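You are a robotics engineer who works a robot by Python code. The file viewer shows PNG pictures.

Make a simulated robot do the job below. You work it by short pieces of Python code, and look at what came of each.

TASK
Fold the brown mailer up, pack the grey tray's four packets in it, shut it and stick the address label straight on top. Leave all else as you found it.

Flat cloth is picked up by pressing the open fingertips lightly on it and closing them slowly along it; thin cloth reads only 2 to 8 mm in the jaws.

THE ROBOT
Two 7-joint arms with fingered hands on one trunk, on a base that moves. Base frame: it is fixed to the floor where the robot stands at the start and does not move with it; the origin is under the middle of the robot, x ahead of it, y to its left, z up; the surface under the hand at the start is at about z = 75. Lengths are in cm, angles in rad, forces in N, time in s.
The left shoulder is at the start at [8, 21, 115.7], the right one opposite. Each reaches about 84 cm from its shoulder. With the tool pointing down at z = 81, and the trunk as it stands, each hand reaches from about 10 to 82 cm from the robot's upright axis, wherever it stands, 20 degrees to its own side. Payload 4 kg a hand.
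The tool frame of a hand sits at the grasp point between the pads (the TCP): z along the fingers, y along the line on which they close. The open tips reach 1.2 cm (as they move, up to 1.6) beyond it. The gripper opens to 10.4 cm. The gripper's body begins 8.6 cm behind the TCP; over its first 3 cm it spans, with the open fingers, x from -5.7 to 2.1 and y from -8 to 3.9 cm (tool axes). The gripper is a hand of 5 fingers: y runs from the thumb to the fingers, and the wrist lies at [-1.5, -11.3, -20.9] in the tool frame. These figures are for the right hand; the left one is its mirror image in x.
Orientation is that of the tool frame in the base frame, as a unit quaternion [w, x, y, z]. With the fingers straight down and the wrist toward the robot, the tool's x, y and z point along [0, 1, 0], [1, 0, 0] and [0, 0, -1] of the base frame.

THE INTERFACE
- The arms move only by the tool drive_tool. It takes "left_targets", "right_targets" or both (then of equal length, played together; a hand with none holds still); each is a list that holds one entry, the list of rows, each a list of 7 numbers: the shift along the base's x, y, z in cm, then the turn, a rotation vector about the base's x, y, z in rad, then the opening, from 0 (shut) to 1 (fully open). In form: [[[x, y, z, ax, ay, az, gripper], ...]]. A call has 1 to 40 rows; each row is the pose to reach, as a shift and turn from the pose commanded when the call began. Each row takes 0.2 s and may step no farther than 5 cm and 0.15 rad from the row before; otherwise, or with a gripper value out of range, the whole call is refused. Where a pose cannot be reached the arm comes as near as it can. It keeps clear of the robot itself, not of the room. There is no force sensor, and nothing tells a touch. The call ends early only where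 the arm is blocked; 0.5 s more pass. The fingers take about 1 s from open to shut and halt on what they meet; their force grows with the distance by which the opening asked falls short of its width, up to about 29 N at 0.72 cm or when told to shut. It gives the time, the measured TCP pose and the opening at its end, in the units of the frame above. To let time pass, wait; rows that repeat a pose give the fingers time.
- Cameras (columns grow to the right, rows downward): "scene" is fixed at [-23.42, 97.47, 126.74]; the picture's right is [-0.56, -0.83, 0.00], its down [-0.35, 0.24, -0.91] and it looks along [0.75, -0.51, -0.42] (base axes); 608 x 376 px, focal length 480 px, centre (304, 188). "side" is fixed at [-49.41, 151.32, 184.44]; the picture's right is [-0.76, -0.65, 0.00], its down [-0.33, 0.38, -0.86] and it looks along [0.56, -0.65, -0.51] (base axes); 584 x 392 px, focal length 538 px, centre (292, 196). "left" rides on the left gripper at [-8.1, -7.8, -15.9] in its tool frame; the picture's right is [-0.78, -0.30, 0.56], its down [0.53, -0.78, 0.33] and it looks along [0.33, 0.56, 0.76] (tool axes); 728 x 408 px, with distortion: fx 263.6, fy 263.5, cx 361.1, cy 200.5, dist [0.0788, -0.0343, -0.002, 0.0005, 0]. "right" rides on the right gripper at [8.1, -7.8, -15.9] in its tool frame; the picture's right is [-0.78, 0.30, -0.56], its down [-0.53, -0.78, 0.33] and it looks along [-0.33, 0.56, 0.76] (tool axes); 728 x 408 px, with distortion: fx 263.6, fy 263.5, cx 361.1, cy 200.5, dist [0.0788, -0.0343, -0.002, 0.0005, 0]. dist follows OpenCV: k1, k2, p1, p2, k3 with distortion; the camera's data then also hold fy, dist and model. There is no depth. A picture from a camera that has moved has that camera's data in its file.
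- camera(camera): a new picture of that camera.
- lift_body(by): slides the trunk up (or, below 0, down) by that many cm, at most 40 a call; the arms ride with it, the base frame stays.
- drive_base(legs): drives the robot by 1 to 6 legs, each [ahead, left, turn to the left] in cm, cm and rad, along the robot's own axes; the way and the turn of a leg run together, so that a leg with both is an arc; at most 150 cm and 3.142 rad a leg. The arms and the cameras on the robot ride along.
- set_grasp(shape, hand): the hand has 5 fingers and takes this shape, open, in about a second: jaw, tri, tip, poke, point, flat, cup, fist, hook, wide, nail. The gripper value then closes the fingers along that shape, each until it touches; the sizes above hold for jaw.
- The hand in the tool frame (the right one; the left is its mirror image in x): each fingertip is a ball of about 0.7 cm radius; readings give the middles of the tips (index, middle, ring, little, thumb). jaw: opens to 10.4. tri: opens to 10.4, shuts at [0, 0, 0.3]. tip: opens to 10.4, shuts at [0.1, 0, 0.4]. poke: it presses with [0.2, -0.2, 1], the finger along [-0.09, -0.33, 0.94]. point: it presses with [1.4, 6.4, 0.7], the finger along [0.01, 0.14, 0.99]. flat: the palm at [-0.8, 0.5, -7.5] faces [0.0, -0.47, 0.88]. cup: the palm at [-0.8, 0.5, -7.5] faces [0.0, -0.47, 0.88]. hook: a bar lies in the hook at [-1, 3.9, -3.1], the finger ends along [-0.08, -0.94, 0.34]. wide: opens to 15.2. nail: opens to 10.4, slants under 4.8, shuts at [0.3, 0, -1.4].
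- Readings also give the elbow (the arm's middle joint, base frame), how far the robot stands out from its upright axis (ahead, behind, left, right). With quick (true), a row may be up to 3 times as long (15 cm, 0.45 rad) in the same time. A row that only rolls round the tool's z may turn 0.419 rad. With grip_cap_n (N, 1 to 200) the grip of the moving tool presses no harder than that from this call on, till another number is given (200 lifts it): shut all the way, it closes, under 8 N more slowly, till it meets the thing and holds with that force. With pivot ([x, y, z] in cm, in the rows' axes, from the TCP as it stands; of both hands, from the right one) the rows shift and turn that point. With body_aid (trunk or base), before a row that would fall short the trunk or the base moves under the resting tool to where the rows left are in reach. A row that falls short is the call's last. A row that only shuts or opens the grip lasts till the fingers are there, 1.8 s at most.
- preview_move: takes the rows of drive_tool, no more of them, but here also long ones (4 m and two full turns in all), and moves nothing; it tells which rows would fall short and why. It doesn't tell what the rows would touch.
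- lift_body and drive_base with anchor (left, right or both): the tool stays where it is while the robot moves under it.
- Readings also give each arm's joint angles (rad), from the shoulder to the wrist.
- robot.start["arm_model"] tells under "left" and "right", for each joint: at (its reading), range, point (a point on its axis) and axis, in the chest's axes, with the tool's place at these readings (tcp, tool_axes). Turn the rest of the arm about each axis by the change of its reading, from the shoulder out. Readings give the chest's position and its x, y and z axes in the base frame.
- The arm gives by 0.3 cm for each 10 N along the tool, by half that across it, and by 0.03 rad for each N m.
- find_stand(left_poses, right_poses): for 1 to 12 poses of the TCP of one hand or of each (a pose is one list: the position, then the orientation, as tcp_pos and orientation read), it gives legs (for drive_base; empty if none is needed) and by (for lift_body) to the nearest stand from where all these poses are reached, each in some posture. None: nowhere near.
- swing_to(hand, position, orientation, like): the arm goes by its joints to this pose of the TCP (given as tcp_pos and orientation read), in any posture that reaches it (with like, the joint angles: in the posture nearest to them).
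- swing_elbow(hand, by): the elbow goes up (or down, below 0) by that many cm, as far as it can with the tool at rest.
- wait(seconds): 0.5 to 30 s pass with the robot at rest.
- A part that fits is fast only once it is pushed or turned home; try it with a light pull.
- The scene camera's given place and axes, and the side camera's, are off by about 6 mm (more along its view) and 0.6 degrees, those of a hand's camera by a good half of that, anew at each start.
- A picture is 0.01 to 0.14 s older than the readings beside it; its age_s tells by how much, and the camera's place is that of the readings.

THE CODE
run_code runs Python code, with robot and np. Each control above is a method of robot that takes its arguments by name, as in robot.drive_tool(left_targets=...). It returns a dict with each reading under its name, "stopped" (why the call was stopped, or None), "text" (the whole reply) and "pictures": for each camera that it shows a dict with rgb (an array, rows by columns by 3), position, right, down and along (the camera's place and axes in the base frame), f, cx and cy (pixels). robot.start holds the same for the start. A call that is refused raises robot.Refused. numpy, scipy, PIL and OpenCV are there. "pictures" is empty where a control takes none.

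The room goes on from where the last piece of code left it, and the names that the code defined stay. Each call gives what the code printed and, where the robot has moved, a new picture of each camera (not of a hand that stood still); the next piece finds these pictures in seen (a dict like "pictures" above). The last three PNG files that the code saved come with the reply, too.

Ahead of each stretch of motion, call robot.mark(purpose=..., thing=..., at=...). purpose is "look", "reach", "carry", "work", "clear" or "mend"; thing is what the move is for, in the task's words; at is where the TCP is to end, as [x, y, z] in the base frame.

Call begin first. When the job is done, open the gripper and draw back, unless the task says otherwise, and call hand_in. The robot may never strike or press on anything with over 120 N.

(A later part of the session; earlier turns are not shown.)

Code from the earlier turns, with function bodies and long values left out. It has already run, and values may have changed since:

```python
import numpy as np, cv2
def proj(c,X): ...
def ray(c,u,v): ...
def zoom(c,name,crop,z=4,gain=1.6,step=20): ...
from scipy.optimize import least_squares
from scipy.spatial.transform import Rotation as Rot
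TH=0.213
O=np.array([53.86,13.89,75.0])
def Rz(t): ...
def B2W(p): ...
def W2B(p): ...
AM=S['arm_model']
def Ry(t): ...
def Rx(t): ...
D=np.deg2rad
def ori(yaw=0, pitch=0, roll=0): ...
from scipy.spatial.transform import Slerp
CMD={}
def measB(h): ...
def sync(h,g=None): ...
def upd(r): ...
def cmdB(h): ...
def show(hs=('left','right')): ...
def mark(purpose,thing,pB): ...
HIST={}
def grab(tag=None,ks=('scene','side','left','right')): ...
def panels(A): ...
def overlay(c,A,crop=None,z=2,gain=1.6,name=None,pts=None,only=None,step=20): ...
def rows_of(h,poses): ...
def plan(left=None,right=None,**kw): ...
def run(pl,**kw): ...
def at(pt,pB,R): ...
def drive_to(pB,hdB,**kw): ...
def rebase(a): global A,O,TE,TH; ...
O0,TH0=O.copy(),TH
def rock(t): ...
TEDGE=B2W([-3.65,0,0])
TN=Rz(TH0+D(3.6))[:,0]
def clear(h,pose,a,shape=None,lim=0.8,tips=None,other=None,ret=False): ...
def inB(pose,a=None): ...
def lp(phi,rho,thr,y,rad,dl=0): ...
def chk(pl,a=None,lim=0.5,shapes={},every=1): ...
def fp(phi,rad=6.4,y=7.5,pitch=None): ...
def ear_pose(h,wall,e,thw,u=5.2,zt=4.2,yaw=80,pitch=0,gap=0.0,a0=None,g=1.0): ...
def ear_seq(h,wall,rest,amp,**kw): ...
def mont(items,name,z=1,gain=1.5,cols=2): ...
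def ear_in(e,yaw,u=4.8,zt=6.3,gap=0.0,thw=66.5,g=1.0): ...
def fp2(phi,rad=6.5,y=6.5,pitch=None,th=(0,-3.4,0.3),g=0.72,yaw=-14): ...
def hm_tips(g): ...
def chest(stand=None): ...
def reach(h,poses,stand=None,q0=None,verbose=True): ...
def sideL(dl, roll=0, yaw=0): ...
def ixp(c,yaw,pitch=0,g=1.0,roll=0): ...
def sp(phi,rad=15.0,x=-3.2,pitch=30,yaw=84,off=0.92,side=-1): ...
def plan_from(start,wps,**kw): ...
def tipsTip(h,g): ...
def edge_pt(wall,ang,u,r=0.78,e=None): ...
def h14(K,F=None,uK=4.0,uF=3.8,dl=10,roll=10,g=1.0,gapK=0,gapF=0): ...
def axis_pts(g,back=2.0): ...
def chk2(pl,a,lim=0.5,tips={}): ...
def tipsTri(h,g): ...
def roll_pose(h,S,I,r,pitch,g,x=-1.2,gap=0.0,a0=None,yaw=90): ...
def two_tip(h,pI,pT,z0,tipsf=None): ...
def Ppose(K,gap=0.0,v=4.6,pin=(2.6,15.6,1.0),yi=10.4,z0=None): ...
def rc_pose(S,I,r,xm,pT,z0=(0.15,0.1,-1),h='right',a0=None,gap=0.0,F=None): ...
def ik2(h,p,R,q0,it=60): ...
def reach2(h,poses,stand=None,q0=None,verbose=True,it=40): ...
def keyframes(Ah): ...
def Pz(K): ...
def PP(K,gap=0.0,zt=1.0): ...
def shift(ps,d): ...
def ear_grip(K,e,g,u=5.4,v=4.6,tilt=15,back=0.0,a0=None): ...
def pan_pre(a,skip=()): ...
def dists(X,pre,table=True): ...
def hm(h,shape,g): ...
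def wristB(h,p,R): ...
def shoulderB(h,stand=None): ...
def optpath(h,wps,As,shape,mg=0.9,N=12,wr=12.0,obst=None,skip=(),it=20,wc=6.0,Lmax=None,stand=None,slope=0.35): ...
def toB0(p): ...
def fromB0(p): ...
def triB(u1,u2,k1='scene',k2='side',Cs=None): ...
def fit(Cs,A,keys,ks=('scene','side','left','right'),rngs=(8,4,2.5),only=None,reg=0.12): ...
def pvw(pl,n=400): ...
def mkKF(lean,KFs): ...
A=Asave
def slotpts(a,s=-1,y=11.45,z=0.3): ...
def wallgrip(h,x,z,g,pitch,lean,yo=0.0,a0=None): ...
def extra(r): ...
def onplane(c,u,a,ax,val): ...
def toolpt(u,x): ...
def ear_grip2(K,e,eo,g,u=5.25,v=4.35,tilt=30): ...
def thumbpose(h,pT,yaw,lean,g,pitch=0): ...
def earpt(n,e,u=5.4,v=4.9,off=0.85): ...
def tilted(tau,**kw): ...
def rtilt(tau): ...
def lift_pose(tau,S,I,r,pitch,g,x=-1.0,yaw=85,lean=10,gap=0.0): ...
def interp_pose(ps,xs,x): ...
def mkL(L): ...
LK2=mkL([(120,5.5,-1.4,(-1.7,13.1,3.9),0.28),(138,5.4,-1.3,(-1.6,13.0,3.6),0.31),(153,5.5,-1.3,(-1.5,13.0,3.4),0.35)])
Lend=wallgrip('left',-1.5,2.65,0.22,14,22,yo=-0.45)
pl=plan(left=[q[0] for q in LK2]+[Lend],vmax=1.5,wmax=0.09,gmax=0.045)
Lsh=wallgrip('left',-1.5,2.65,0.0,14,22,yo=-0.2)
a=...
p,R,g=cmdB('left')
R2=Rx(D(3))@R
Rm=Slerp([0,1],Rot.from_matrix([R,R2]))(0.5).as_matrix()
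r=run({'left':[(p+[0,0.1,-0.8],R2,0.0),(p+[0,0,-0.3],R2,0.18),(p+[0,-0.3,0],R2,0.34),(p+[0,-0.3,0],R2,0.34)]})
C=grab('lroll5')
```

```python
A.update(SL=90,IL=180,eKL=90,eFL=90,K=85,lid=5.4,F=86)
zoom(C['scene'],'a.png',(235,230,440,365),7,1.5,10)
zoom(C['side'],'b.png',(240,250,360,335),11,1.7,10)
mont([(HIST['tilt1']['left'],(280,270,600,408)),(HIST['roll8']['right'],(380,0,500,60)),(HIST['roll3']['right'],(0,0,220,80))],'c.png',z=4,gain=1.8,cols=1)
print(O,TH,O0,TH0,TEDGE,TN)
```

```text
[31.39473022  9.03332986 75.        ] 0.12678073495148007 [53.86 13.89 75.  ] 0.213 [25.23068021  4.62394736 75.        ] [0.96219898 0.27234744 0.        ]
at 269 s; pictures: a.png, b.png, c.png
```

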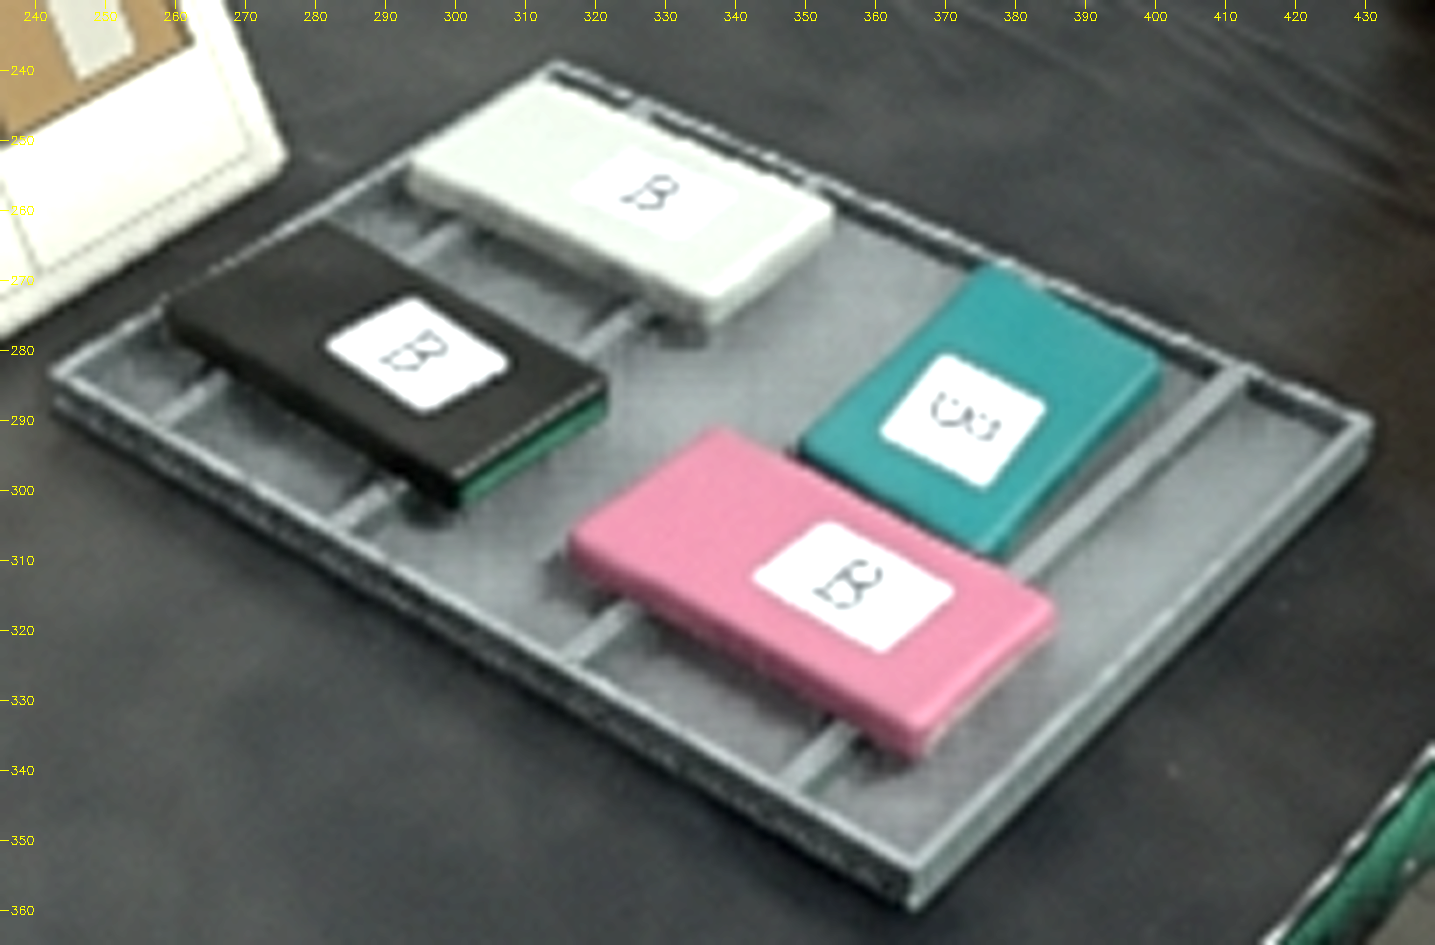

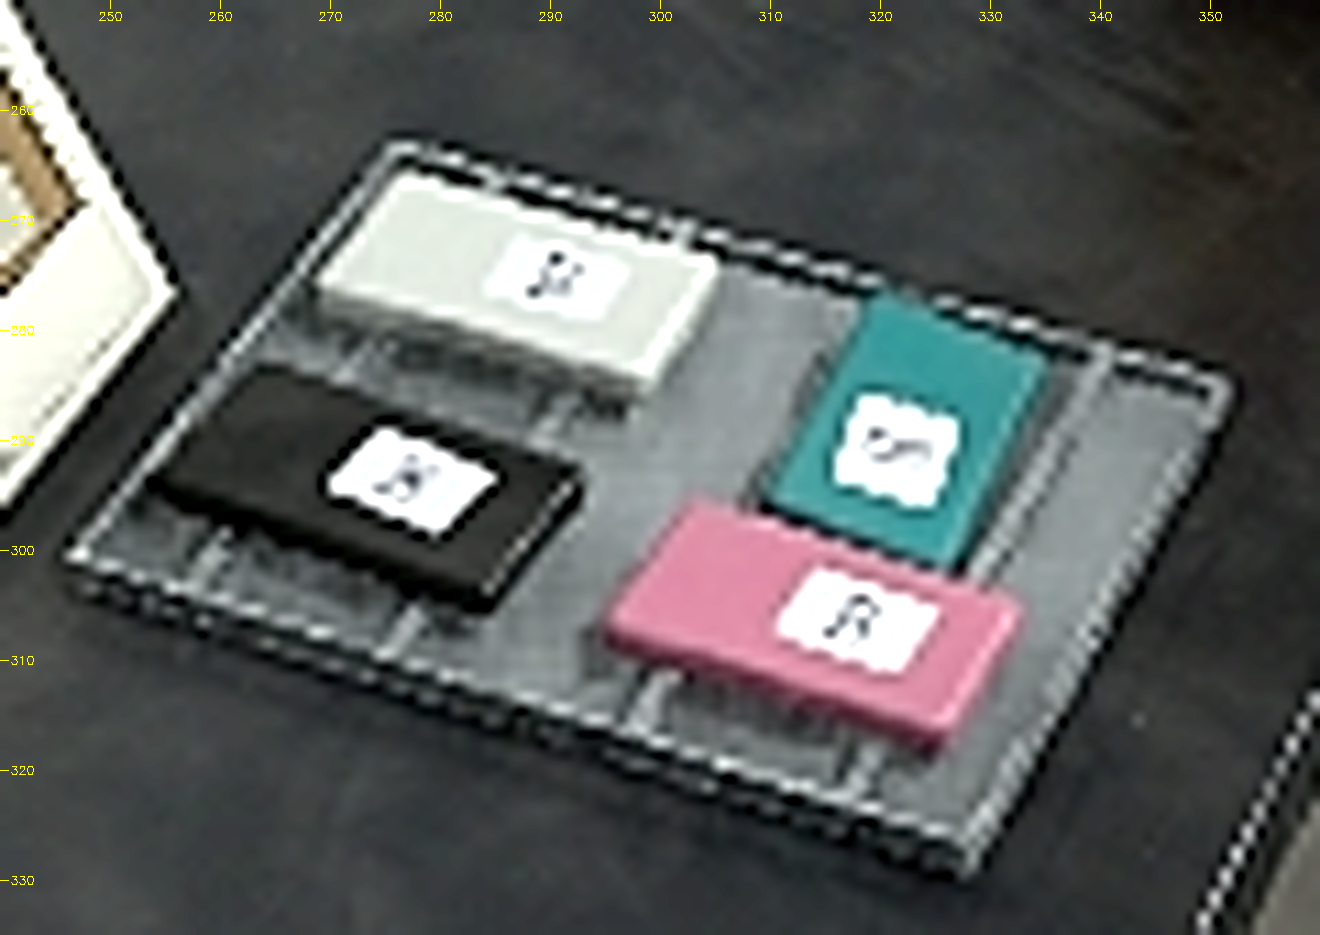

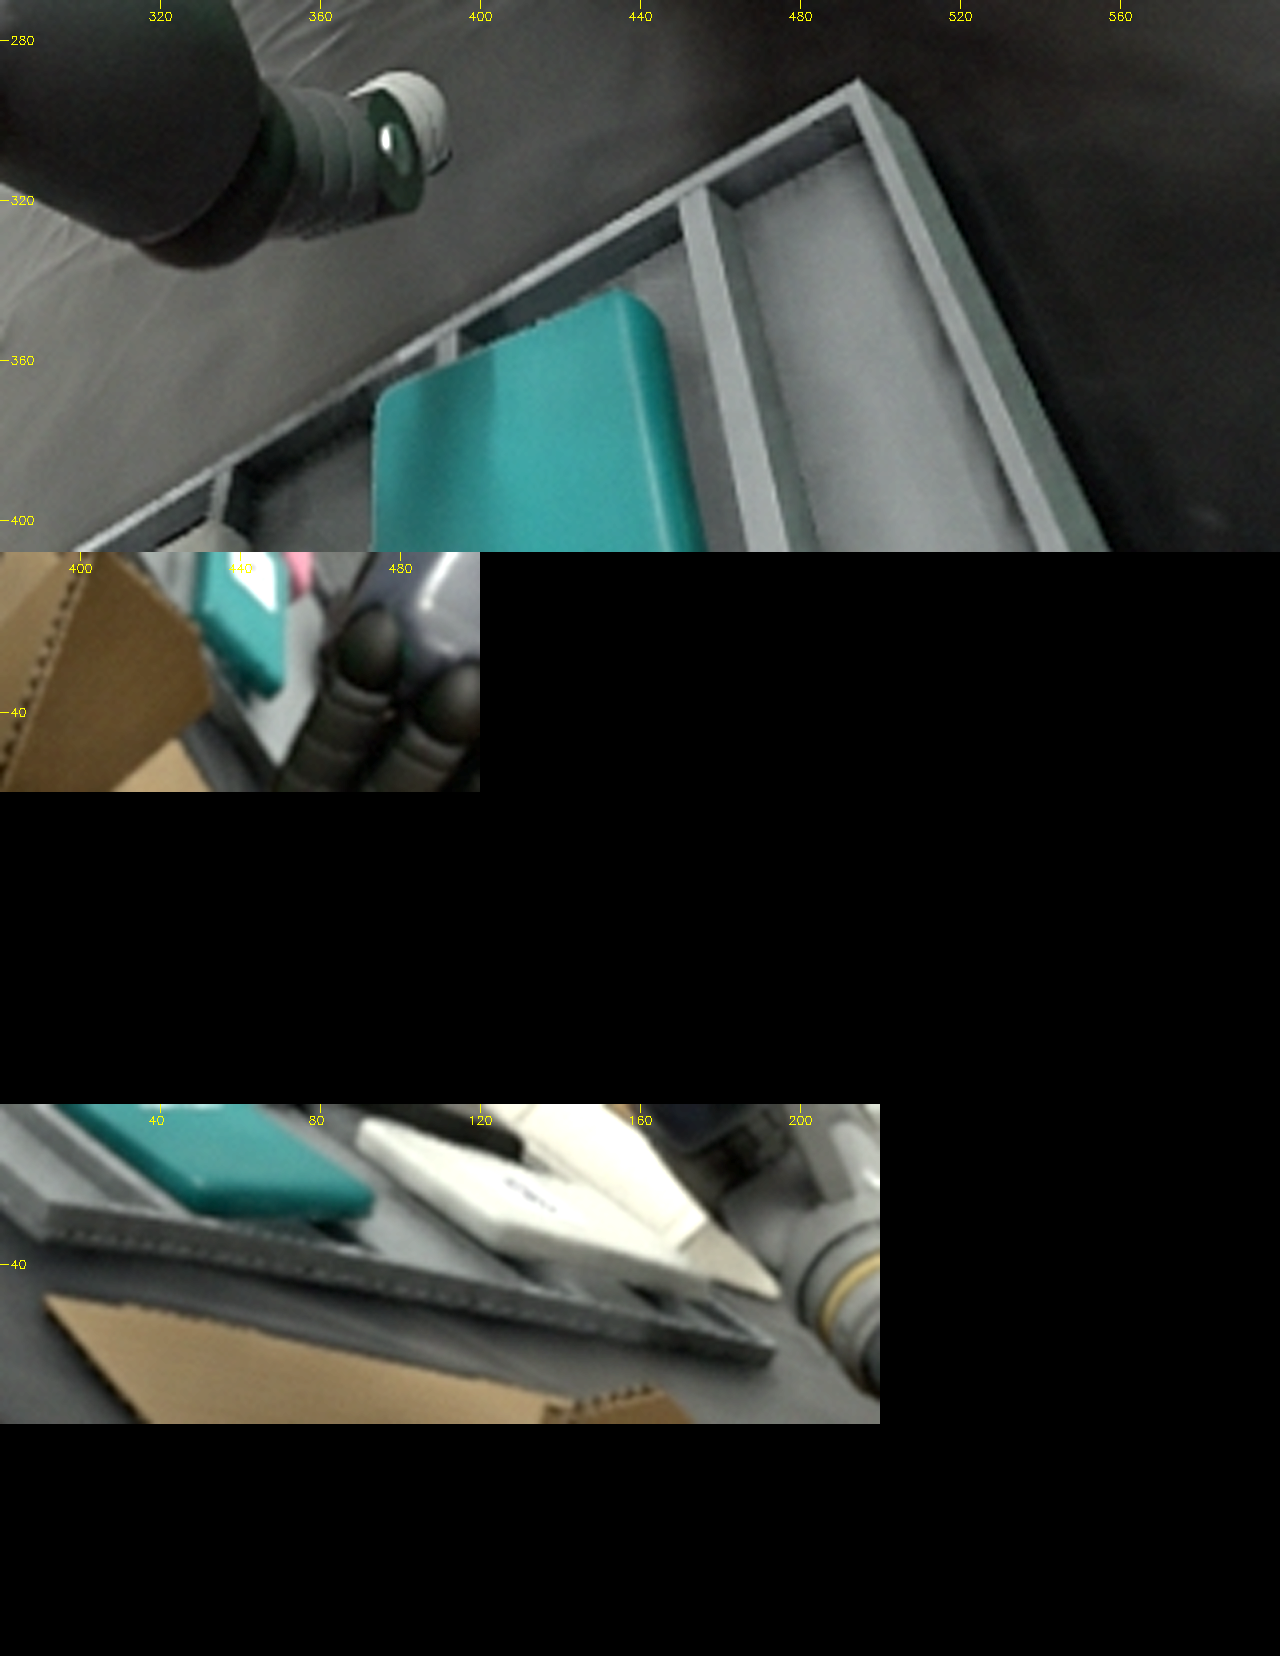

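```python
PKO={'white':([(312.5,240.5),(292.8,254),(335.8,273),(354.5,259)],[(276.3,265.8),(268.3,276),(298.5,285),(305.5,273.5)]),
'black':([(280,260.5),(257.5,274.8),(299.5,298.3),(322,283.5)],[(263,282.7),(253.2,293.8),(284,303.3),(293.3,292.5)]),
'teal':([(376,266.8),(348.5,293),(376,308),(401.5,281)],[(319,275.8),(309.3,295.7),(326.3,301.3),(335.3,281.7)]),
'pink':([(338,290.5),(315.5,306.5),(366,334.5),(386.3,316.5)],[(303,295),(294.8,306),(325.3,316.8),(333,305)]),
'tray':([(314,238.3),(241.8,283),(365.3,354.5),(431.5,290)],[(276.3,262.5),(245.5,300.3),(328,326.8),(352.5,284.8)])}
def rect(x):
    return np.array([np.r_[x[:2],x[5]]+Rz(D(x[2]))@[sx*x[3]/2,sy*x[4]/2,0] for sx,sy in((1,-1),(1,1),(-1,1),(-1,-1))])
PK={}
for n,(u1,u2) in PKO.items():
    f=lambda x:np.r_[(proj(C['scene'],B2W(rect(x)))-u1).ravel(),(proj(C['side'],B2W(rect(x)))-u2).ravel()]
    s=least_squares(f,[5,45,0,8,8,2]); print(n,np.round(s.x,2),np.round(np.abs(s.fun).max(),1))
    zt=1.1 if n=='tray' else 2.4
    s=least_squares(lambda x:f(np.r_[x,zt]),s.x[:5]); print('   z fixed',np.round(s.x,2),np.round(np.abs(s.fun).max(),1)); PK[n]=np.r_[s.x,zt]
c=HIST['tilt1']['left']
for nm,u in(('tray corner top',(494.5,289.5)),):
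    for z in(1.0,1.2,1.5): d=ray(c,*u); o=np.array(c['position']); print(nm,z,np.round(W2B(o+d*(75+z-o[2])/d[2]),2))
print(np.round(rect(PK['tray']),2))
u=(506.5,300); d=ray(c,*u); print('bottom',np.round(W2B(o+d*(75-o[2])/d[2]),2))
```

```text
white [11.74 41.82 10.13  9.99  5.94  2.66] 0.5
   z fixed [11.99 41.55 10.14 10.03  5.97] 0.5
black [10.57 50.98  7.34 10.12  5.71  2.47] 0.7
   z fixed [10.64 50.92  7.35 10.13  5.71] 0.7
teal [-0.68 41.15 11.78  5.38  9.28  2.49] 1.8
   z fixed [-0.61 41.06 11.78  5.39  9.3 ] 1.8
pink [-2.6  49.24  7.22  9.64  5.53  2.71] 0.6
   z fixed [-2.37 48.96  7.22  9.69  5.56] 0.7
tray [ 4.58 45.55  8.58 25.98 19.98  1.66] 0.8
   z fixed [ 5.05 45.02  8.59 26.21 20.17] 1.0
tray corner top 1.0 [-6.08 32.6   1.  ]
tray corner top 1.2 [-6.19 32.8   1.2 ]
tray corner top 1.5 [-6.35 33.1   1.5 ]
[[19.51 37.    1.1 ]
 [16.5  56.95  1.1 ]
 [-9.41 53.04  1.1 ]
 [-6.4  33.09  1.1 ]]
bottom [-6.18 32.78  0.  ]
at 269 s; pictures: none, as the robot has not moved
```

```python
PKW={n:(B2W(np.r_[v[:2],v[5]]),D(v[2])+TH,v[3],v[4]) for n,v in PK.items()}
mark('carry','the folded mailer, slid fully onto the table',cmdB('right')[0]+Rz(-0.116)@[18,0,0])
r=upd(robot.drive_base(legs=[[18.0,0.0,0.0]])); print(extra(r))
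for h in CMD: sync(h)
show()
C=grab('moved')
pr=measB('right')[0]; a0=dict(A,dx=pr[0]+1.15,dy=pr[1]+10.73)
a=fit(C,a0,['dx','dy','yaw','K','lid'],ks=('scene','side'),rngs=(12,8,4,2.5),only=['K','lid','tuck','flL','flR','F','floor','SR','SL'])
overlay(C['scene'],a,(340,40,608,310),4,1.6,'a.png')
```

```text
[]
left tri tcpB [16.65  8.94  2.9 ] err [0. 0. 0.] rot err [0. 0. 0.] w 3.46
   tips tool [[-0.84, 2.38, 0.4], [0.76, 2.49, 0.37], [2.48, -0.65, -5.51], [3.59, -0.82, -6.18], [0.03, -2.69, 0.27]]
   tips B [[16.22, 6.8, 1.58], [17.71, 6.65, 2.17], [16.89, 7.93, 8.89], [17.66, 7.88, 9.94], [16.54, 11.6, 3.41]]
   q [1.312, 0.335, -1.45, 1.969, 0.553, -1.51, -1.23] elbowB [-15.1  24.9  11. ]
right tri tcpB [ 16.87 -13.01   2.57] err [0. 0. 0.] rot err [0. 0. 0.] w 0.43
   tips tool [[0.8, 0.38, 0.43], [-1.1, 0.22, 0.26], [-2.49, -0.36, -6.67], [-3.62, -0.48, -7.02], [-0.03, -1.53, 0.25]]
   tips B [[16.3, -12.83, 1.79], [17.98, -12.76, 2.69], [16.58, -11.47, 9.52], [17.48, -11.39, 10.29], [16.98, -14.54, 2.76]]
   q [-1.072, 0.391, 0.89, 1.73, 0.075, -1.623, -1.679] elbowB [-16.8 -17.3  11.6]
base [-26.9  -4.7] -0.119 chest z 114.68 t 271.1
{'dx': 18.54, 'dy': -2.2, 'yaw': 0.68, 'K': 84.68, 'lid': 6.2} {'scene': (153, 0.32), 'side': (165, 0.28)}
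at 271 s; pictures: scene, right, left, side, a.png
```

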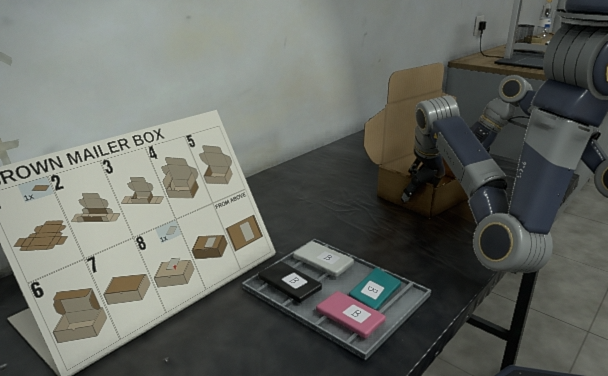

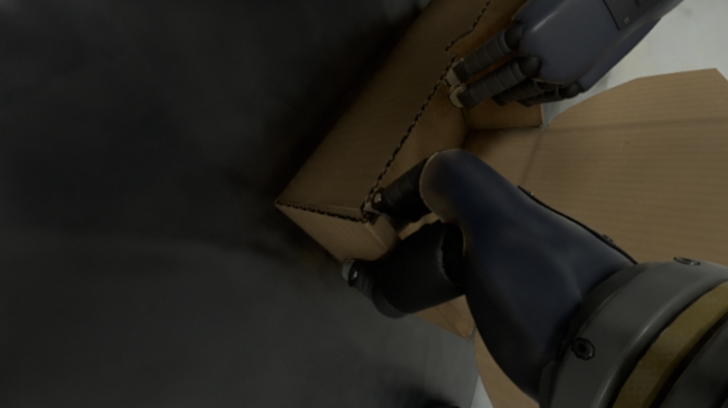

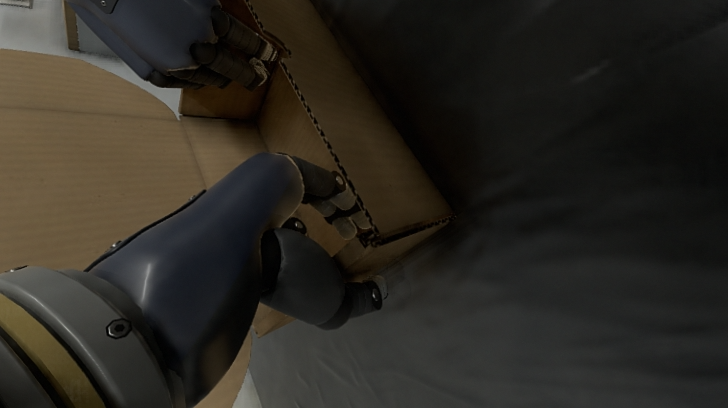

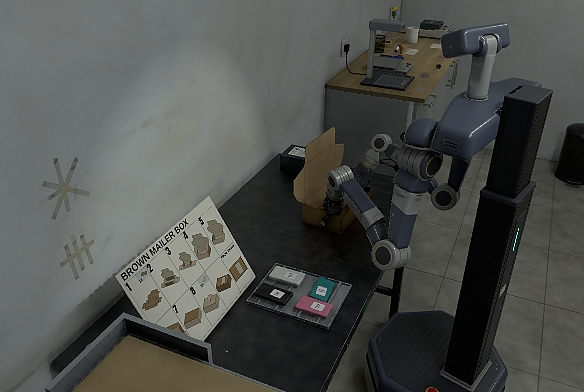

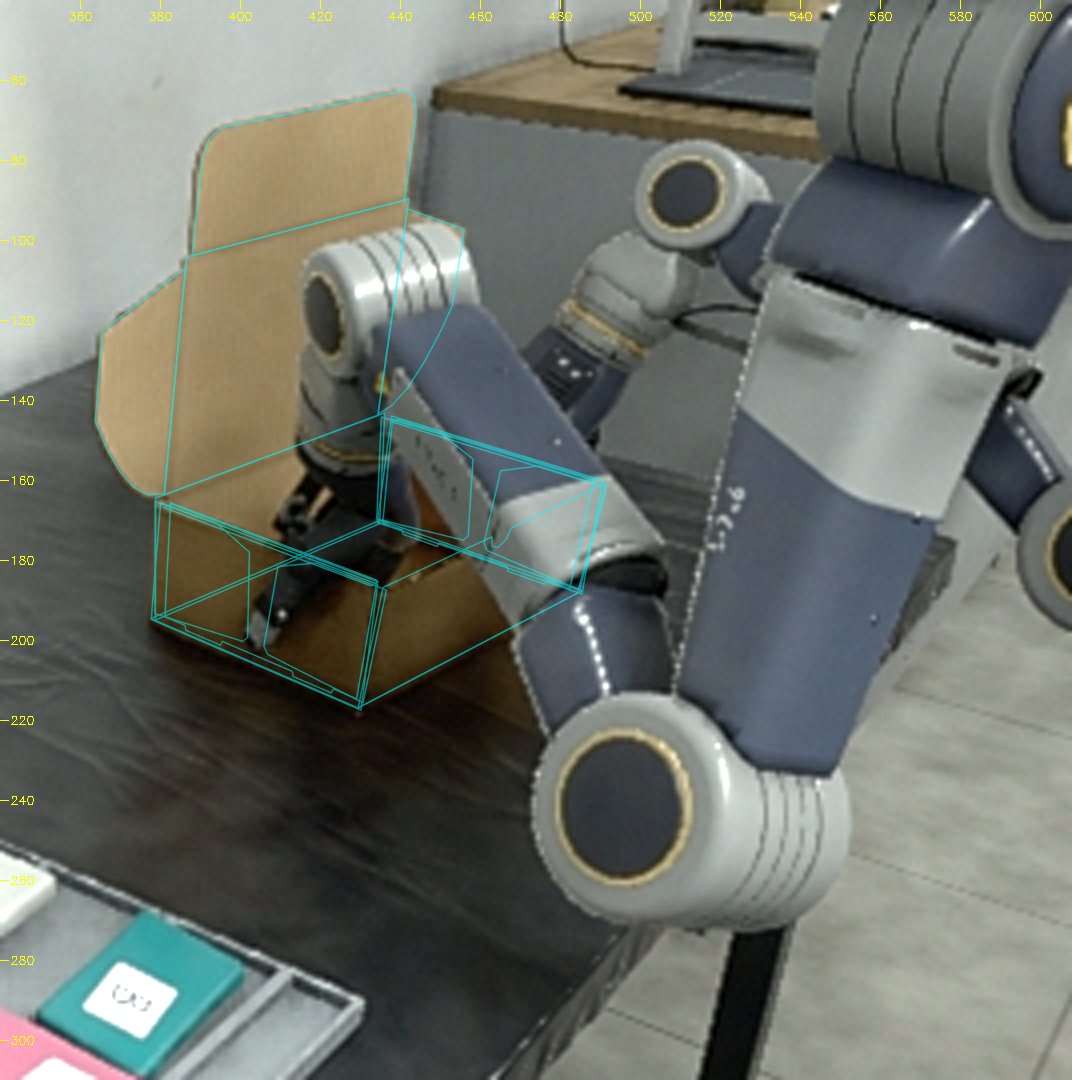

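```python
rebase(a); A.update(K=84.7,lid=6.2)
def pkB(n):
    p,yw,L,W=PKW[n]; return W2B(p),np.degrees(yw-TH),L,W
for n in PKW: print(n,np.round(pkB(n)[0],1),round(pkB(n)[1],1))
def flap_pt(h,al,lid,s_=10.6,d=4.3,off=0.0,a0=None):
    n='flL' if h=='left' else 'flR'; s=1 if h=='left' else -1
    a_=dict(a0 or A); a_['lid']=lid; a_[n]=al; M=panels(a_)[n][1]
    return (M@[15.7+s_,s*(11.1+d),0.15-off,1])[:3],a_
def flap_R(h,ah,dl=30):
    s=1 if h=='left' else -1
    y=np.array([1.,0,0]); z=np.array([0,-s*np.cos(D(dl)),-np.sin(D(dl))])
    return Rz(D(s*ah+A.get('yaw',0)))@np.c_[np.cross(y,z),y,z]
def flap_grip(h,al,ah,g,back=0,lid=None,dl=30):
    c,a_=flap_pt(h,al,A['lid'] if lid is None else lid); R=flap_R(h,ah,dl)
    return (at([0,0,0.4],c,R)-R[:,2]*back,R,g),a_
Rwait,_=flap_grip('right',0,0,0.45,back=6)
pr,Rr,_=cmdB('right')
Rw=[(pr+[0,0.2,0.3],Rr,0.3),(pr+[-0.3,-0.3,4.5],Rx(D(8))@Rr,0.4),(pr+[-0.3,-1.5,9],Rx(D(14))@Rr,0.45),(np.array([2,-21,17.5]),Slerp([0,1],Rot.from_matrix([Rr,Rwait[1]]))(0.6).as_matrix(),0.45),Rwait]
pt,yt,L_,W_=pkB('teal'); Rt=ori(yt); Lpre=(np.array([pt[0],pt[1],9.5]),Rt,0.76)
pl_,Rl,_=cmdB('left')
Lw=[(pl_+[-0.3,0.3,4.5],Rx(D(-8))@Rl,0.4),(pl_+[-0.8,1.8,9.5],Rx(D(-14))@Rl,0.45),(np.array([-9,26,14.]),Slerp([0,1],Rot.from_matrix([Rl,Rt]))(0.5).as_matrix(),0.6),Lpre]
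la=plan_from(cmdB('left'),Lw,vmax=3.6,wmax=0.13); ra=plan_from(cmdB('right'),Rw,vmax=3.0,wmax=0.13,gmax=0.15)
N=max(len(la),len(ra)); print(len(la),len(ra)); la+=[la[-1]]*(N-len(la)); ra+=[ra[-1]]*(N-len(ra))
pl={'left':la,'right':ra}
chk2(pl,A,0.5,{'left':tipsTri,'right':tipsTri})
pvw(pl,500)
_=reach2('left',la[3::3]+[(np.array([pt[0],pt[1],2.3]),Rt,0.7)])
```

```text
white [-6.  43.8  2.4] 9.5
black [-7.3 53.2  2.4] 6.7
teal [-18.6  43.5   2.4] 11.1
pink [-20.3  51.4   2.4] 6.5
tray [-12.9  47.4   1.1] 7.9
18 22
0  L[-1.9, 11.3, 4.6] thP-SL:0.3 thP-rL:0.4 R[-1.8, -10.7, 2.6] thP-SR:-1.0 thB-SR:-1.0 thP-eFR:-0.9 thB-rR:-0.9 thP-rR:-0.8 thM-eFR:-0.8 thT-eFR:-0.7
1  R[-1.8, -10.7, 3.0] thP-SR:-0.8 thM-SR:-0.6 thP-eFR:-0.5 thB-SR:-0.5 thB-rR:-0.5 thT-SR:-0.5 thP-rR:-0.4
2  R[-1.9, -10.8, 4.5] thP-SR:-0.2 thP-rR:-0.0 thM-SR:0.0 thP-eFR:0.1 thT-SR:0.2 thM-eFR:0.3 thT-eFR:0.5
every row is in reach
left fingertips at the last pose, as now bent (base frame): [[28.2, 49.7, 84.0], [27.8, 51.3, 84.0], [24.2, 51.9, 89.9], [23.7, 52.9, 90.6], [23.2, 48.9, 84.1]]
right fingertips at the last pose, as now bent (base frame): [[61.6, -9.5, 97.3], [61.7, -10.5, 95.7], [61.9, -17.2, 98.0], [61.9, -18.3, 97.2], [59.8, -10.3, 96.8]]
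l [-3.2 14.2 12.3] err 0.00 q [ 1.46  0.74 -1.41  2.12  1.13 -1.42 -0.96] margin 0.40@1 elbow [-32.  38.  17.]
l [-6.  19.9 13.2] err 0.00 q [ 1.75  0.91 -1.57  2.25  1.12 -1.3  -0.64] margin 0.12@1 elbow [-38.  42.  21.]
l [-8.8 25.6 13.8] err 0.48 q [ 1.85  1.68 -1.89  2.33  1.16 -0.65 -0.02] margin 0.02@1 elbow [-42.  47.  44.]
l [-12.7  32.6  12.3] err 4.02 q [ 1.85  2.04 -2.22  2.3   0.81 -0.19  0.6 ] margin 0.02@1 elbow [-41.  44.  54.]
l [-16.6  39.9  10.4] err 10.80 q [ 1.85  2.04 -2.35  2.21  0.63 -0.05  0.89] margin 0.02@1 elbow [-41.  44.  55.]
l [-18.6  43.5   9.5] err 13.20 q [ 1.85  2.03 -2.4   2.14  0.65 -0.01  0.96] margin 0.02@1 elbow [-40.  44.  54.]
l [-18.6  43.5   9.5] err 13.20 q [ 1.85  2.03 -2.4   2.14  0.64 -0.01  0.98] margin 0.02@1 elbow [-40.  44.  54.]
l [-18.6  43.5   2.3] err 12.28 q [ 1.85  1.75 -2.5   2.01 -0.01 -0.11  1.44] margin 0.02@1 elbow [-41.  47.  46.]
at 271 s; pictures: scene, side
```

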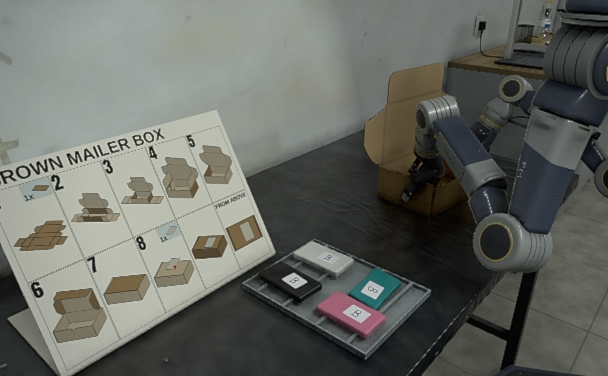

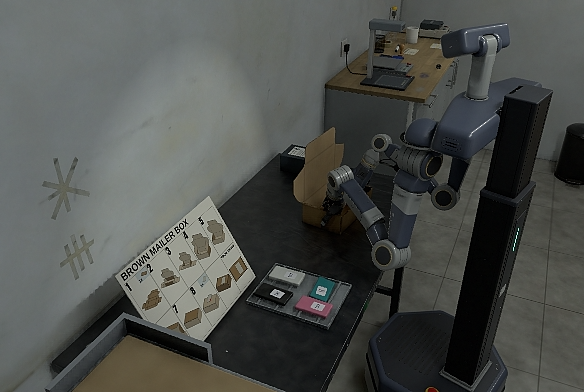

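```python
Rw[0]=(pr+[0,-0.05,0.3],Rr,0.3); Rw[1]=(pr+[-0.3,-0.5,4.5],Rx(D(8))@Rr,0.42)
ra=plan_from(cmdB('right'),Rw,vmax=3.3,wmax=0.14,gmax=0.15); la=plan_from(cmdB('left'),Lw,vmax=3.6,wmax=0.13)
N=max(len(la),len(ra)); la+=[la[-1]]*(N-len(la)); ra+=[ra[-1]]*(N-len(ra)); pl={'left':la,'right':ra}
def pick_pose(n,z=2.3,g=0.76):
    p,yw,L,W=pkB(n); return (np.array([p[0],p[1],z]),ori(yw+(0 if n=='teal' else 90)),g)
place=(np.array([0.,0,1.4]),ori(0),0.7); up=lambda ps,z:(np.array([ps[0][0],ps[0][1],z]),ps[1],ps[2])
for n in('teal','pink','black','white'):
    seq=[la[4],la[10],Lpre]+([] if n=='teal' else [up(pick_pose(n),10)])+[pick_pose(n),up(pick_pose(n),12),up(place,12),place]
    print(n,robot.preview_move(left_targets=[rows_of('left',seq)])['text'].split('\n')[0])
```

```text
teal every row is in reach
pink left hand would fall short: row 4, 7, 8 (row 4: joint 1, 6 at its end (1 is at the shoulder); short by 7.1 cm and 4.224 rad; another posture of the arm reaches the last pose; with body_aid the robot looks for a place from which the rows are in reach)
black left hand would fall short: row 4, 5, 6, 7 (row 4: joint 1, 6 at its end (1 is at the shoulder); short by 12.1 cm and 3.927 rad; another posture of the arm reaches the last pose; with body_aid the robot looks for a place from which the rows are in reach)
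white left hand would fall short: row 4, 5, 6, 7 (row 4: joint 1, 6 at its end (1 is at the shoulder); short by 10.4 cm and 3.962 rad; another posture of the arm reaches the last pose; with body_aid the robot looks for a place from which the rows are in reach)
at 271 s; pictures: scene, side
```

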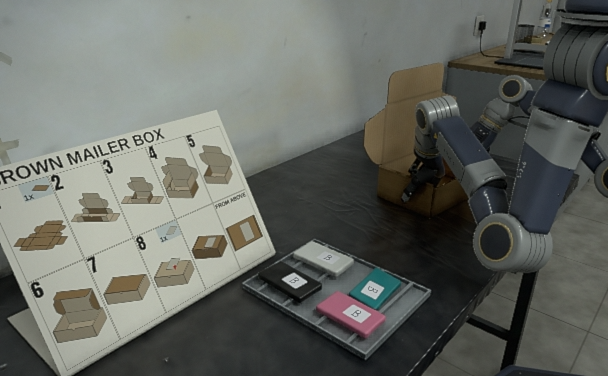

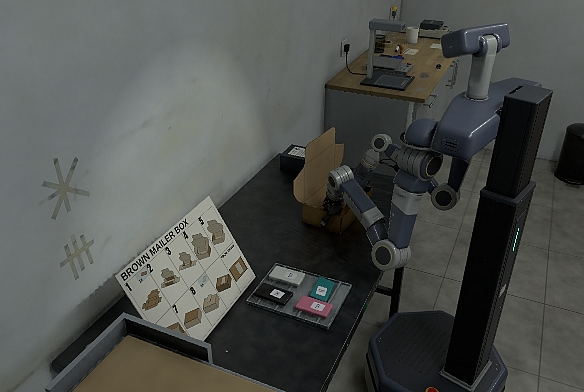

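```python
def pick_pose(n,z=2.3,g=0.76,flip=-90):
    p,yw,L,W=pkB(n); return (np.array([p[0],p[1],z]),ori(yw+(0 if n=='teal' else flip)),g)
def pv1(h,seq): return robot.preview_move(**{h+'_targets':[rows_of(h,seq)]})['text'].split('\n')[0][:170]
for flip,ph in((-90,-90),(90,0)):
  for n in('pink','black','white'):
    place=(np.array([0.,0,1.4]),ori(ph),0.7); pk=pick_pose(n,flip=flip)
    seq=plan_from(cmdB('left'),Lw[:2]+[up(pk,12),pk,up(pk,12),up(place,12),place],vmax=5,wmax=0.2)
    print(flip,n,len(seq),pv1('left',seq[:40]))
for n in('pink','black','white'): _=reach2('left',[pick_pose(n)],it=150)
print(AM['left']['axis'],AM['left']['at'])
```

```text
-90 pink 29 left hand would fall short: row 8, 9, 10, 11, 12, 13, 14, 15, 16, 17, 18 (row 8: joint 1, 6 at its end (1 is at the shoulder); short by 2.2 cm and 0.017 rad; another post
-90 black 28 every row is in reach
-90 white 25 every row is in reach
90 pink 36 left hand would fall short: row 12, 13, 14, 15, 16, 17, 18, 19, 20, 21, 22, 23, 24, 25, 26, 27, 28, 29, 30, 31, 32, 33, 34, 35, 36 (row 12: joint 7 at its end (1 is at th
90 black 36 left hand would fall short: row 12, 13, 14, 15, 16, 17, 18, 19, 20, 21, 22, 23 (row 12: joint 6, 7 at its end (1 is at the shoulder); short by 1.3 cm and 0.087 rad; anoth
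90 white 34 left hand would fall short: row 13, 14, 15, 16, 17, 18, 19, 20, 21, 22, 23 (row 13: joint 6, 7 at its end (1 is at the shoulder); short by 1.0 cm and 0.105 rad; another p
l [-20.3  51.4   2.3] err 1.99 q [ 1.85  1.38 -1.91  1.05  2.1  -1.57 -2.25] margin 0.02@1 elbow [-41.  47.  35.]
l [-7.3 53.2  2.3] err 0.00 q [ 1.43  1.23 -1.43  0.53  1.78 -1.75 -2.23] margin 0.26@6 elbow [-30.  46.  29.]
l [-6.  43.8  2.3] err 0.00 q [ 1.6   1.17 -1.55  1.05  1.83 -1.56 -1.86] margin 0.27@1 elbow [-35.  46.  28.]
[[-0.0025, 0.0001, 1.0], [-0.036, -0.9994, 0.0], [-0.6312, 0.0227, 0.7753], [-0.0465, -0.9989, -0.0086], [-0.516, 0.0314, -0.856], [-0.0268, -0.9994, -0.0205], [-0.605, -0.0001, 0.7962]] [-0.03595, 0.68103, -0.01361, 1.9148, -0.02304, -1.94918, 0.03386]
at 271 s; pictures: scene, side
```

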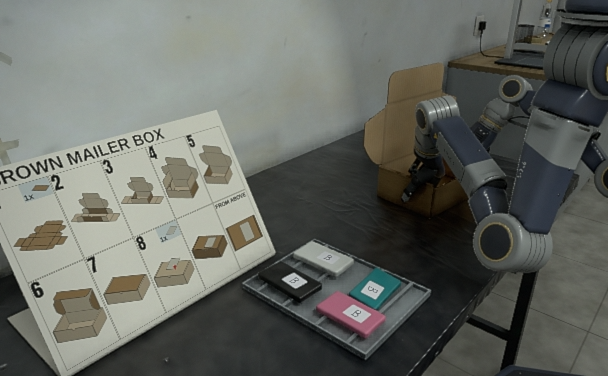

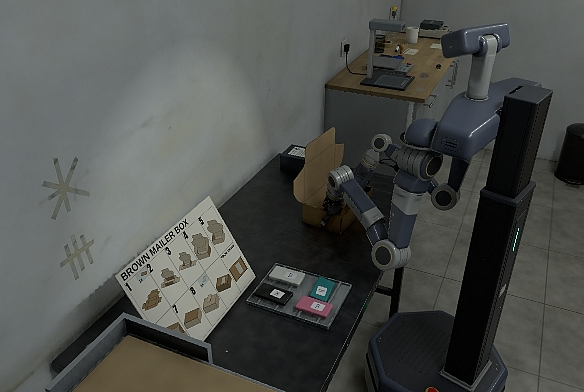

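```python
def pick_pose(n,z=2.3,g=0.76,flip=-90,lean=0):
    p,yw,L,W=pkB(n); R=ori(yw) if n=='teal' else Rz(D(yw))@Ry(D(-lean))@ori(flip)
    return (at([0,0,0.35],[p[0],p[1],z-0.35],R),R,g)
for ln in(-6,-10,-14):
    pk=pick_pose('pink',lean=ln); place=(np.array([-1.,3,1.4]),Ry(D(-ln))@ori(-90),0.7)
    seq=plan_from(cmdB('left'),Lw[:2]+[up(pk,8),pk,up(pk,6),(np.array([-6,26,12.]),place[1],0.7),up(place,12),place],vmax=4,wmax=0.2)
    print(ln,len(seq),pv1('left',seq[:40]),clear('left',place,A,lim=1.5,tips=tipsTri('left',0.7)))
def wq(ps): q=Rot.from_matrix(Rz(TH)@ps[1]).as_quat(); return [*map(float,B2W(ps[0])),float(q[3]),*map(float,q[:3])]
r=robot.find_stand(left_poses=[wq(pick_pose(n)) for n in('teal','pink','black','white')]+[wq((np.array([0,4,1.4]),ori(-90),0))]); print(r['text'])
for st in((-45.4,-2.0,-0.131,114.7),(-45.4,-2,0.13,114.7),(-45.4,-2,-0.131,124.7)):
    print(st); _=reach2('left',[pick_pose(n) for n in('pink','black','white','teal')],stand=st,it=150,q0=[1.2,1.1,-1.4,1.2,1.8,-1.6,-1.8])
```

```text
-6 33 left hand would fall short: row 10, 11, 12, 13, 14, 15, 16 (row 10: joint 1, 6 at its end (1 is at the shoulder); short by 0.9 cm and 0.0 rad; another posture of the arm  mdT-floor:-0.0 thT-floor:0.1 ixT-floor:0.1 wrist-flL:0.3 mdT-table:0.3 thT-table:0.4 ixT-table:0.4
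-10 33 left hand would fall short: row 11, 12 (row 11: joint 1, 6 at its end (1 is at the shoulder); short by 1.1 cm and 0.017 rad; another posture of the arm reaches the last p wrist-flL:-1.2 wrist-lid:-0.1 mdT-floor:-0.1 thT-floor:0.1 ixT-floor:0.2 mdT-table:0.2 wrist-tuck:0.4
-14 33 every row is in reach wrist-flL:-2.6 wrist-lid:-1.1 wrist-tuck:-0.4 mdT-floor:-0.1 thT-floor:0.1 mdT-table:0.2 ixT-floor:0.3
legs: [[7.5, 7.5, 0.0]]
by: 0.0
(-45.4, -2.0, -0.131, 114.7)
l [-20.3  51.4   2.3] err 2.55 q [ 1.85  1.39 -1.94  1.04  2.12 -1.57 -2.28] margin 0.02@1 elbow [-41.  47.  35.]
l [-7.3 53.2  2.3] err 0.00 q [ 1.46  1.23 -1.44  0.54  1.79 -1.75 -2.24] margin 0.26@6 elbow [-29.  46.  29.]
l [-6.  43.8  2.3] err 0.00 q [ 1.63  1.17 -1.57  1.07  1.84 -1.56 -1.87] margin 0.24@1 elbow [-34.  45.  28.]
l [-18.6  43.5   2.3] err 11.60 q [ 1.85  1.88 -2.55  2.    2.    0.24 -0.39] margin 0.02@1 elbow [-40.  45.  51.]
(-45.4, -2, 0.13, 114.7)
l [-20.3  51.4   2.3] err 0.00 q [ 1.56  1.25 -1.7   1.04  1.92 -1.63 -2.11] margin 0.31@1 elbow [-45.  48.  31.]
l [-7.3 53.2  2.3] err 0.00 q [ 1.02  1.23 -1.34  0.42  1.74 -1.74 -2.2 ] margin 0.27@6 elbow [-30.  46.  29.]
l [-6.  43.8  2.3] err 0.00 q [ 1.19  1.15 -1.48  0.96  1.8  -1.55 -1.81] margin 0.46@6 elbow [-35.  47.  27.]
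l [-18.6  43.5   2.3] err 0.00 q [ 1.77  1.69 -2.41  1.97  0.34 -0.24  1.21] margin 0.10@1 elbow [-51.  48.  45.]
(-45.4, -2, -0.131, 124.7)
l [-20.3  51.4   2.3] err 0.00 q [ 1.83  1.07 -1.72  0.76  1.77 -1.59 -2.4 ] margin 0.04@1 elbow [-40.  44.  36.]
l [-7.3 53.2  2.3] err 4.79 q [ 1.14  1.14 -0.87  0.05  1.24 -1.64 -2.6 ] margin 0.02@4 elbow [-22.  41.  36.]
l [-6.  43.8  2.3] err 0.00 q [ 1.51  0.93 -1.39  0.79  1.57 -1.54 -2.07] margin 0.35@1 elbow [-32.  42.  32.]
l [-18.6  43.5   2.3] err 13.88 q [ 1.85  1.53 -2.55  1.76  2.1   0.27 -0.66] margin 0.02@1 elbow [-40.  47.  50.]
at 271 s; pictures: scene, side
```

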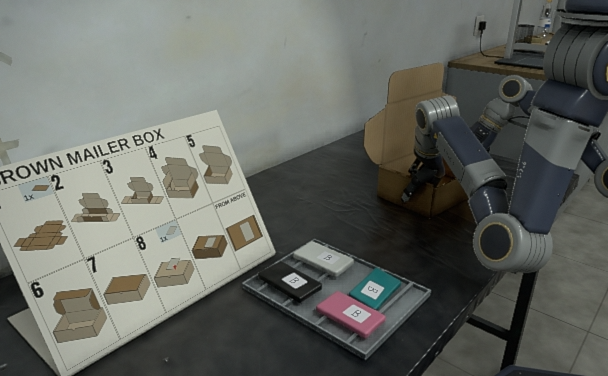

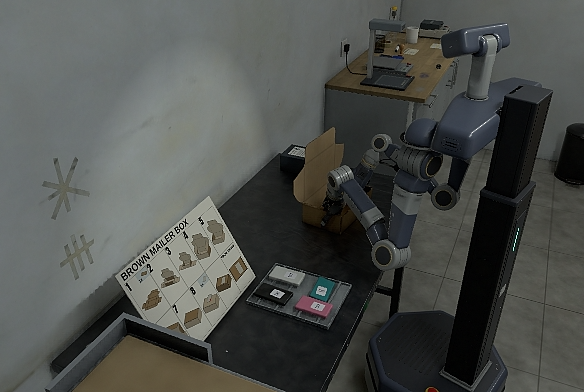

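```python
st=(-45.4,0.5,0.135,114.7)
for h in('left','right'):
    _=reach2(h,[flap_grip(h,0,0,0.45,back=6)[0],flap_grip(h,0,0,0)[0],flap_grip(h,30,30,0)[0],flap_grip(h,60,62,0)[0]],stand=st,it=100)
Lw=[(pl_+[-0.3,0.3,4.5],Rx(D(-8))@Rl,0.4),(pl_+[-0.8,1.8,9.0],Rx(D(-14))@Rl,0.45),(np.array([-1.5,19,13.]),Rz(D(-10))@Ry(D(-8))@ori(-90),0.6)]
la=plan_from(cmdB('left'),Lw,vmax=2.6,wmax=0.1); ra=plan_from(cmdB('right'),Rw,vmax=3.3,wmax=0.14,gmax=0.15)
N=max(len(la),len(ra)); print(len(la),len(ra)); la+=[la[-1]]*(N-len(la)); ra+=[ra[-1]]*(N-len(ra)); pl={'left':la,'right':ra}
chk2(pl,A,0.3,{'left':tipsTri,'right':tipsTri})
if pvw(pl,60):
    mark('clear','the folded mailer',Lw[-1][0])
    run(pl)
    mark('reach','the white packet',[-6,31,13])
    keep=[CMD['right'][0].copy(),CMD['right'][1].copy()]
    r=drive_to([st[0],st[1]],st[2],anchor='right'); print(extra(r)); show()
    C=grab('boxfree')
    a=fit(C,A,['dx','dy','yaw','K','lid'],ks=('scene','side'),only=['K','lid','tuck','flL','flR','F','floor','SR','SL'])
    overlay(C['scene'],a,(340,40,520,240),5,1.6,'a.png')
```

```text
l [ 8.3 20.9 21.9] err 0.00 q [ 0.87  0.8  -0.89  1.48  1.51 -1.17  0.37] margin 0.84@6 elbow [-30.  41.  18.]
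l [ 8.3 15.7 18.9] err 0.00 q [ 0.81  0.7  -0.94  1.53  1.4  -1.07  0.41] margin 0.94@6 elbow [-30.  38.  16.]
l [ 5.9 15.1 18.9] err 0.00 q [ 0.72  0.23 -0.82  1.99  0.5  -1.02  0.96] margin 0.58@4 elbow [-37.  28.  10.]
l [ 4.2 13.4 18.9] err 0.00 q [ 0.03  0.11 -0.63  2.07 -0.63 -1.22  1.87] margin 0.49@4 elbow [-39.  24.  10.]
r [  8.3 -20.9  21.9] err 0.00 q [ 1.17  0.61 -0.63  1.62  1.4  -1.45  0.33] margin 0.56@6 elbow [-27. -33.  14.]
r [  8.3 -15.7  18.9] err 0.00 q [ 1.09  0.47 -0.65  1.69  1.28 -1.37  0.33] margin 0.64@6 elbow [-28. -30.  12.]
r [  5.9 -15.1  18.9] err 0.00 q [ 0.71  0.   -0.27  2.15  0.63 -1.17  0.67] margin 0.41@4 elbow [-36. -19.  10.]
r [  4.2 -13.4  18.9] err 0.00 q [ 0.68 -0.23 -0.84  2.28 -0.64 -1.03  1.64] margin 0.29@4 elbow [-42. -16.  11.]
9 21
0  L[-1.8, 11.2, 4.0] thP-SL:0.2 thP-rL:0.3 R[-1.8, -10.8, 2.6] thP-SR:-1.0 thB-SR:-1.0 thP-eFR:-0.9 thB-rR:-0.8 thM-eFR:-0.8 thP-rR:-0.7 thM-SR:-0.7
1  R[-1.8, -10.9, 3.0] thP-SR:-0.6 thM-SR:-0.5 thB-SR:-0.4 thB-rR:-0.4 thP-eFR:-0.4 thT-SR:-0.3 thP-rR:-0.3
2  R[-1.9, -11.0, 4.6] thP-SR:0.1 thP-rR:0.2 thM-SR:0.3
every row is in reach
left fingertips at the last pose, as n
[]
left tri tcpB [-8.04 31.96 12.94] err [0. 0. 0.] rot err [0. 0. 0.] w 6.03
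   tips tool [[-0.89, 3.75, 0.37], [0.78, 3.82, 0.43], [2.48, -0.65, -5.51], [3.59, -0.82, -6.18], [-0.08, -3.8, 0.28]]
   tips B [[-8.56, 28.16, 12.45], [-6.9, 28.22, 12.62], [-6.41, 32.75, 18.74], [-5.42, 33.0, 19.56], [-8.4, 35.75, 12.65]]
   q [1.211, 0.86, -1.066, 1.7, 1.487, -1.789, -1.325] elbowB [-36.7  44.6  19.2]
right tri tcpB [  8.38 -21.11  21.77] err [0. 0. 0.] rot err [0. 0. 0.] w 4.7
   tips tool [[0.78, 3.01, 0.36], [-0.96, 3.05, 0.36], [-2.51, -0.73, -5.49], [-3.62, -0.76, -6.22], [-0.06, -3.11, 0.25]]
   tips B [[11.39, -20.41, 22.25], [11.42, -21.27, 20.74], [7.65, -27.12, 22.34], [7.62, -28.3, 21.74], [5.27, -20.92, 21.61]]
   q [0.171, 0.667, 0.771, 1.614, 0.785, -1.963, 0.061] elbowB [-17.  -18.8  15.2]
base [-45.3   0.4] 0.13 chest z 114.79 t 278.9
{'dx': 0.27, 'dy': -0.69, 'yaw': -0.56, 'K': 88.41, 'lid': 2.49} {'scene': (159, 0.36), 'side': (138, 0.24)}
at 279 s; pictures: scene, right, left, side, a.png
```

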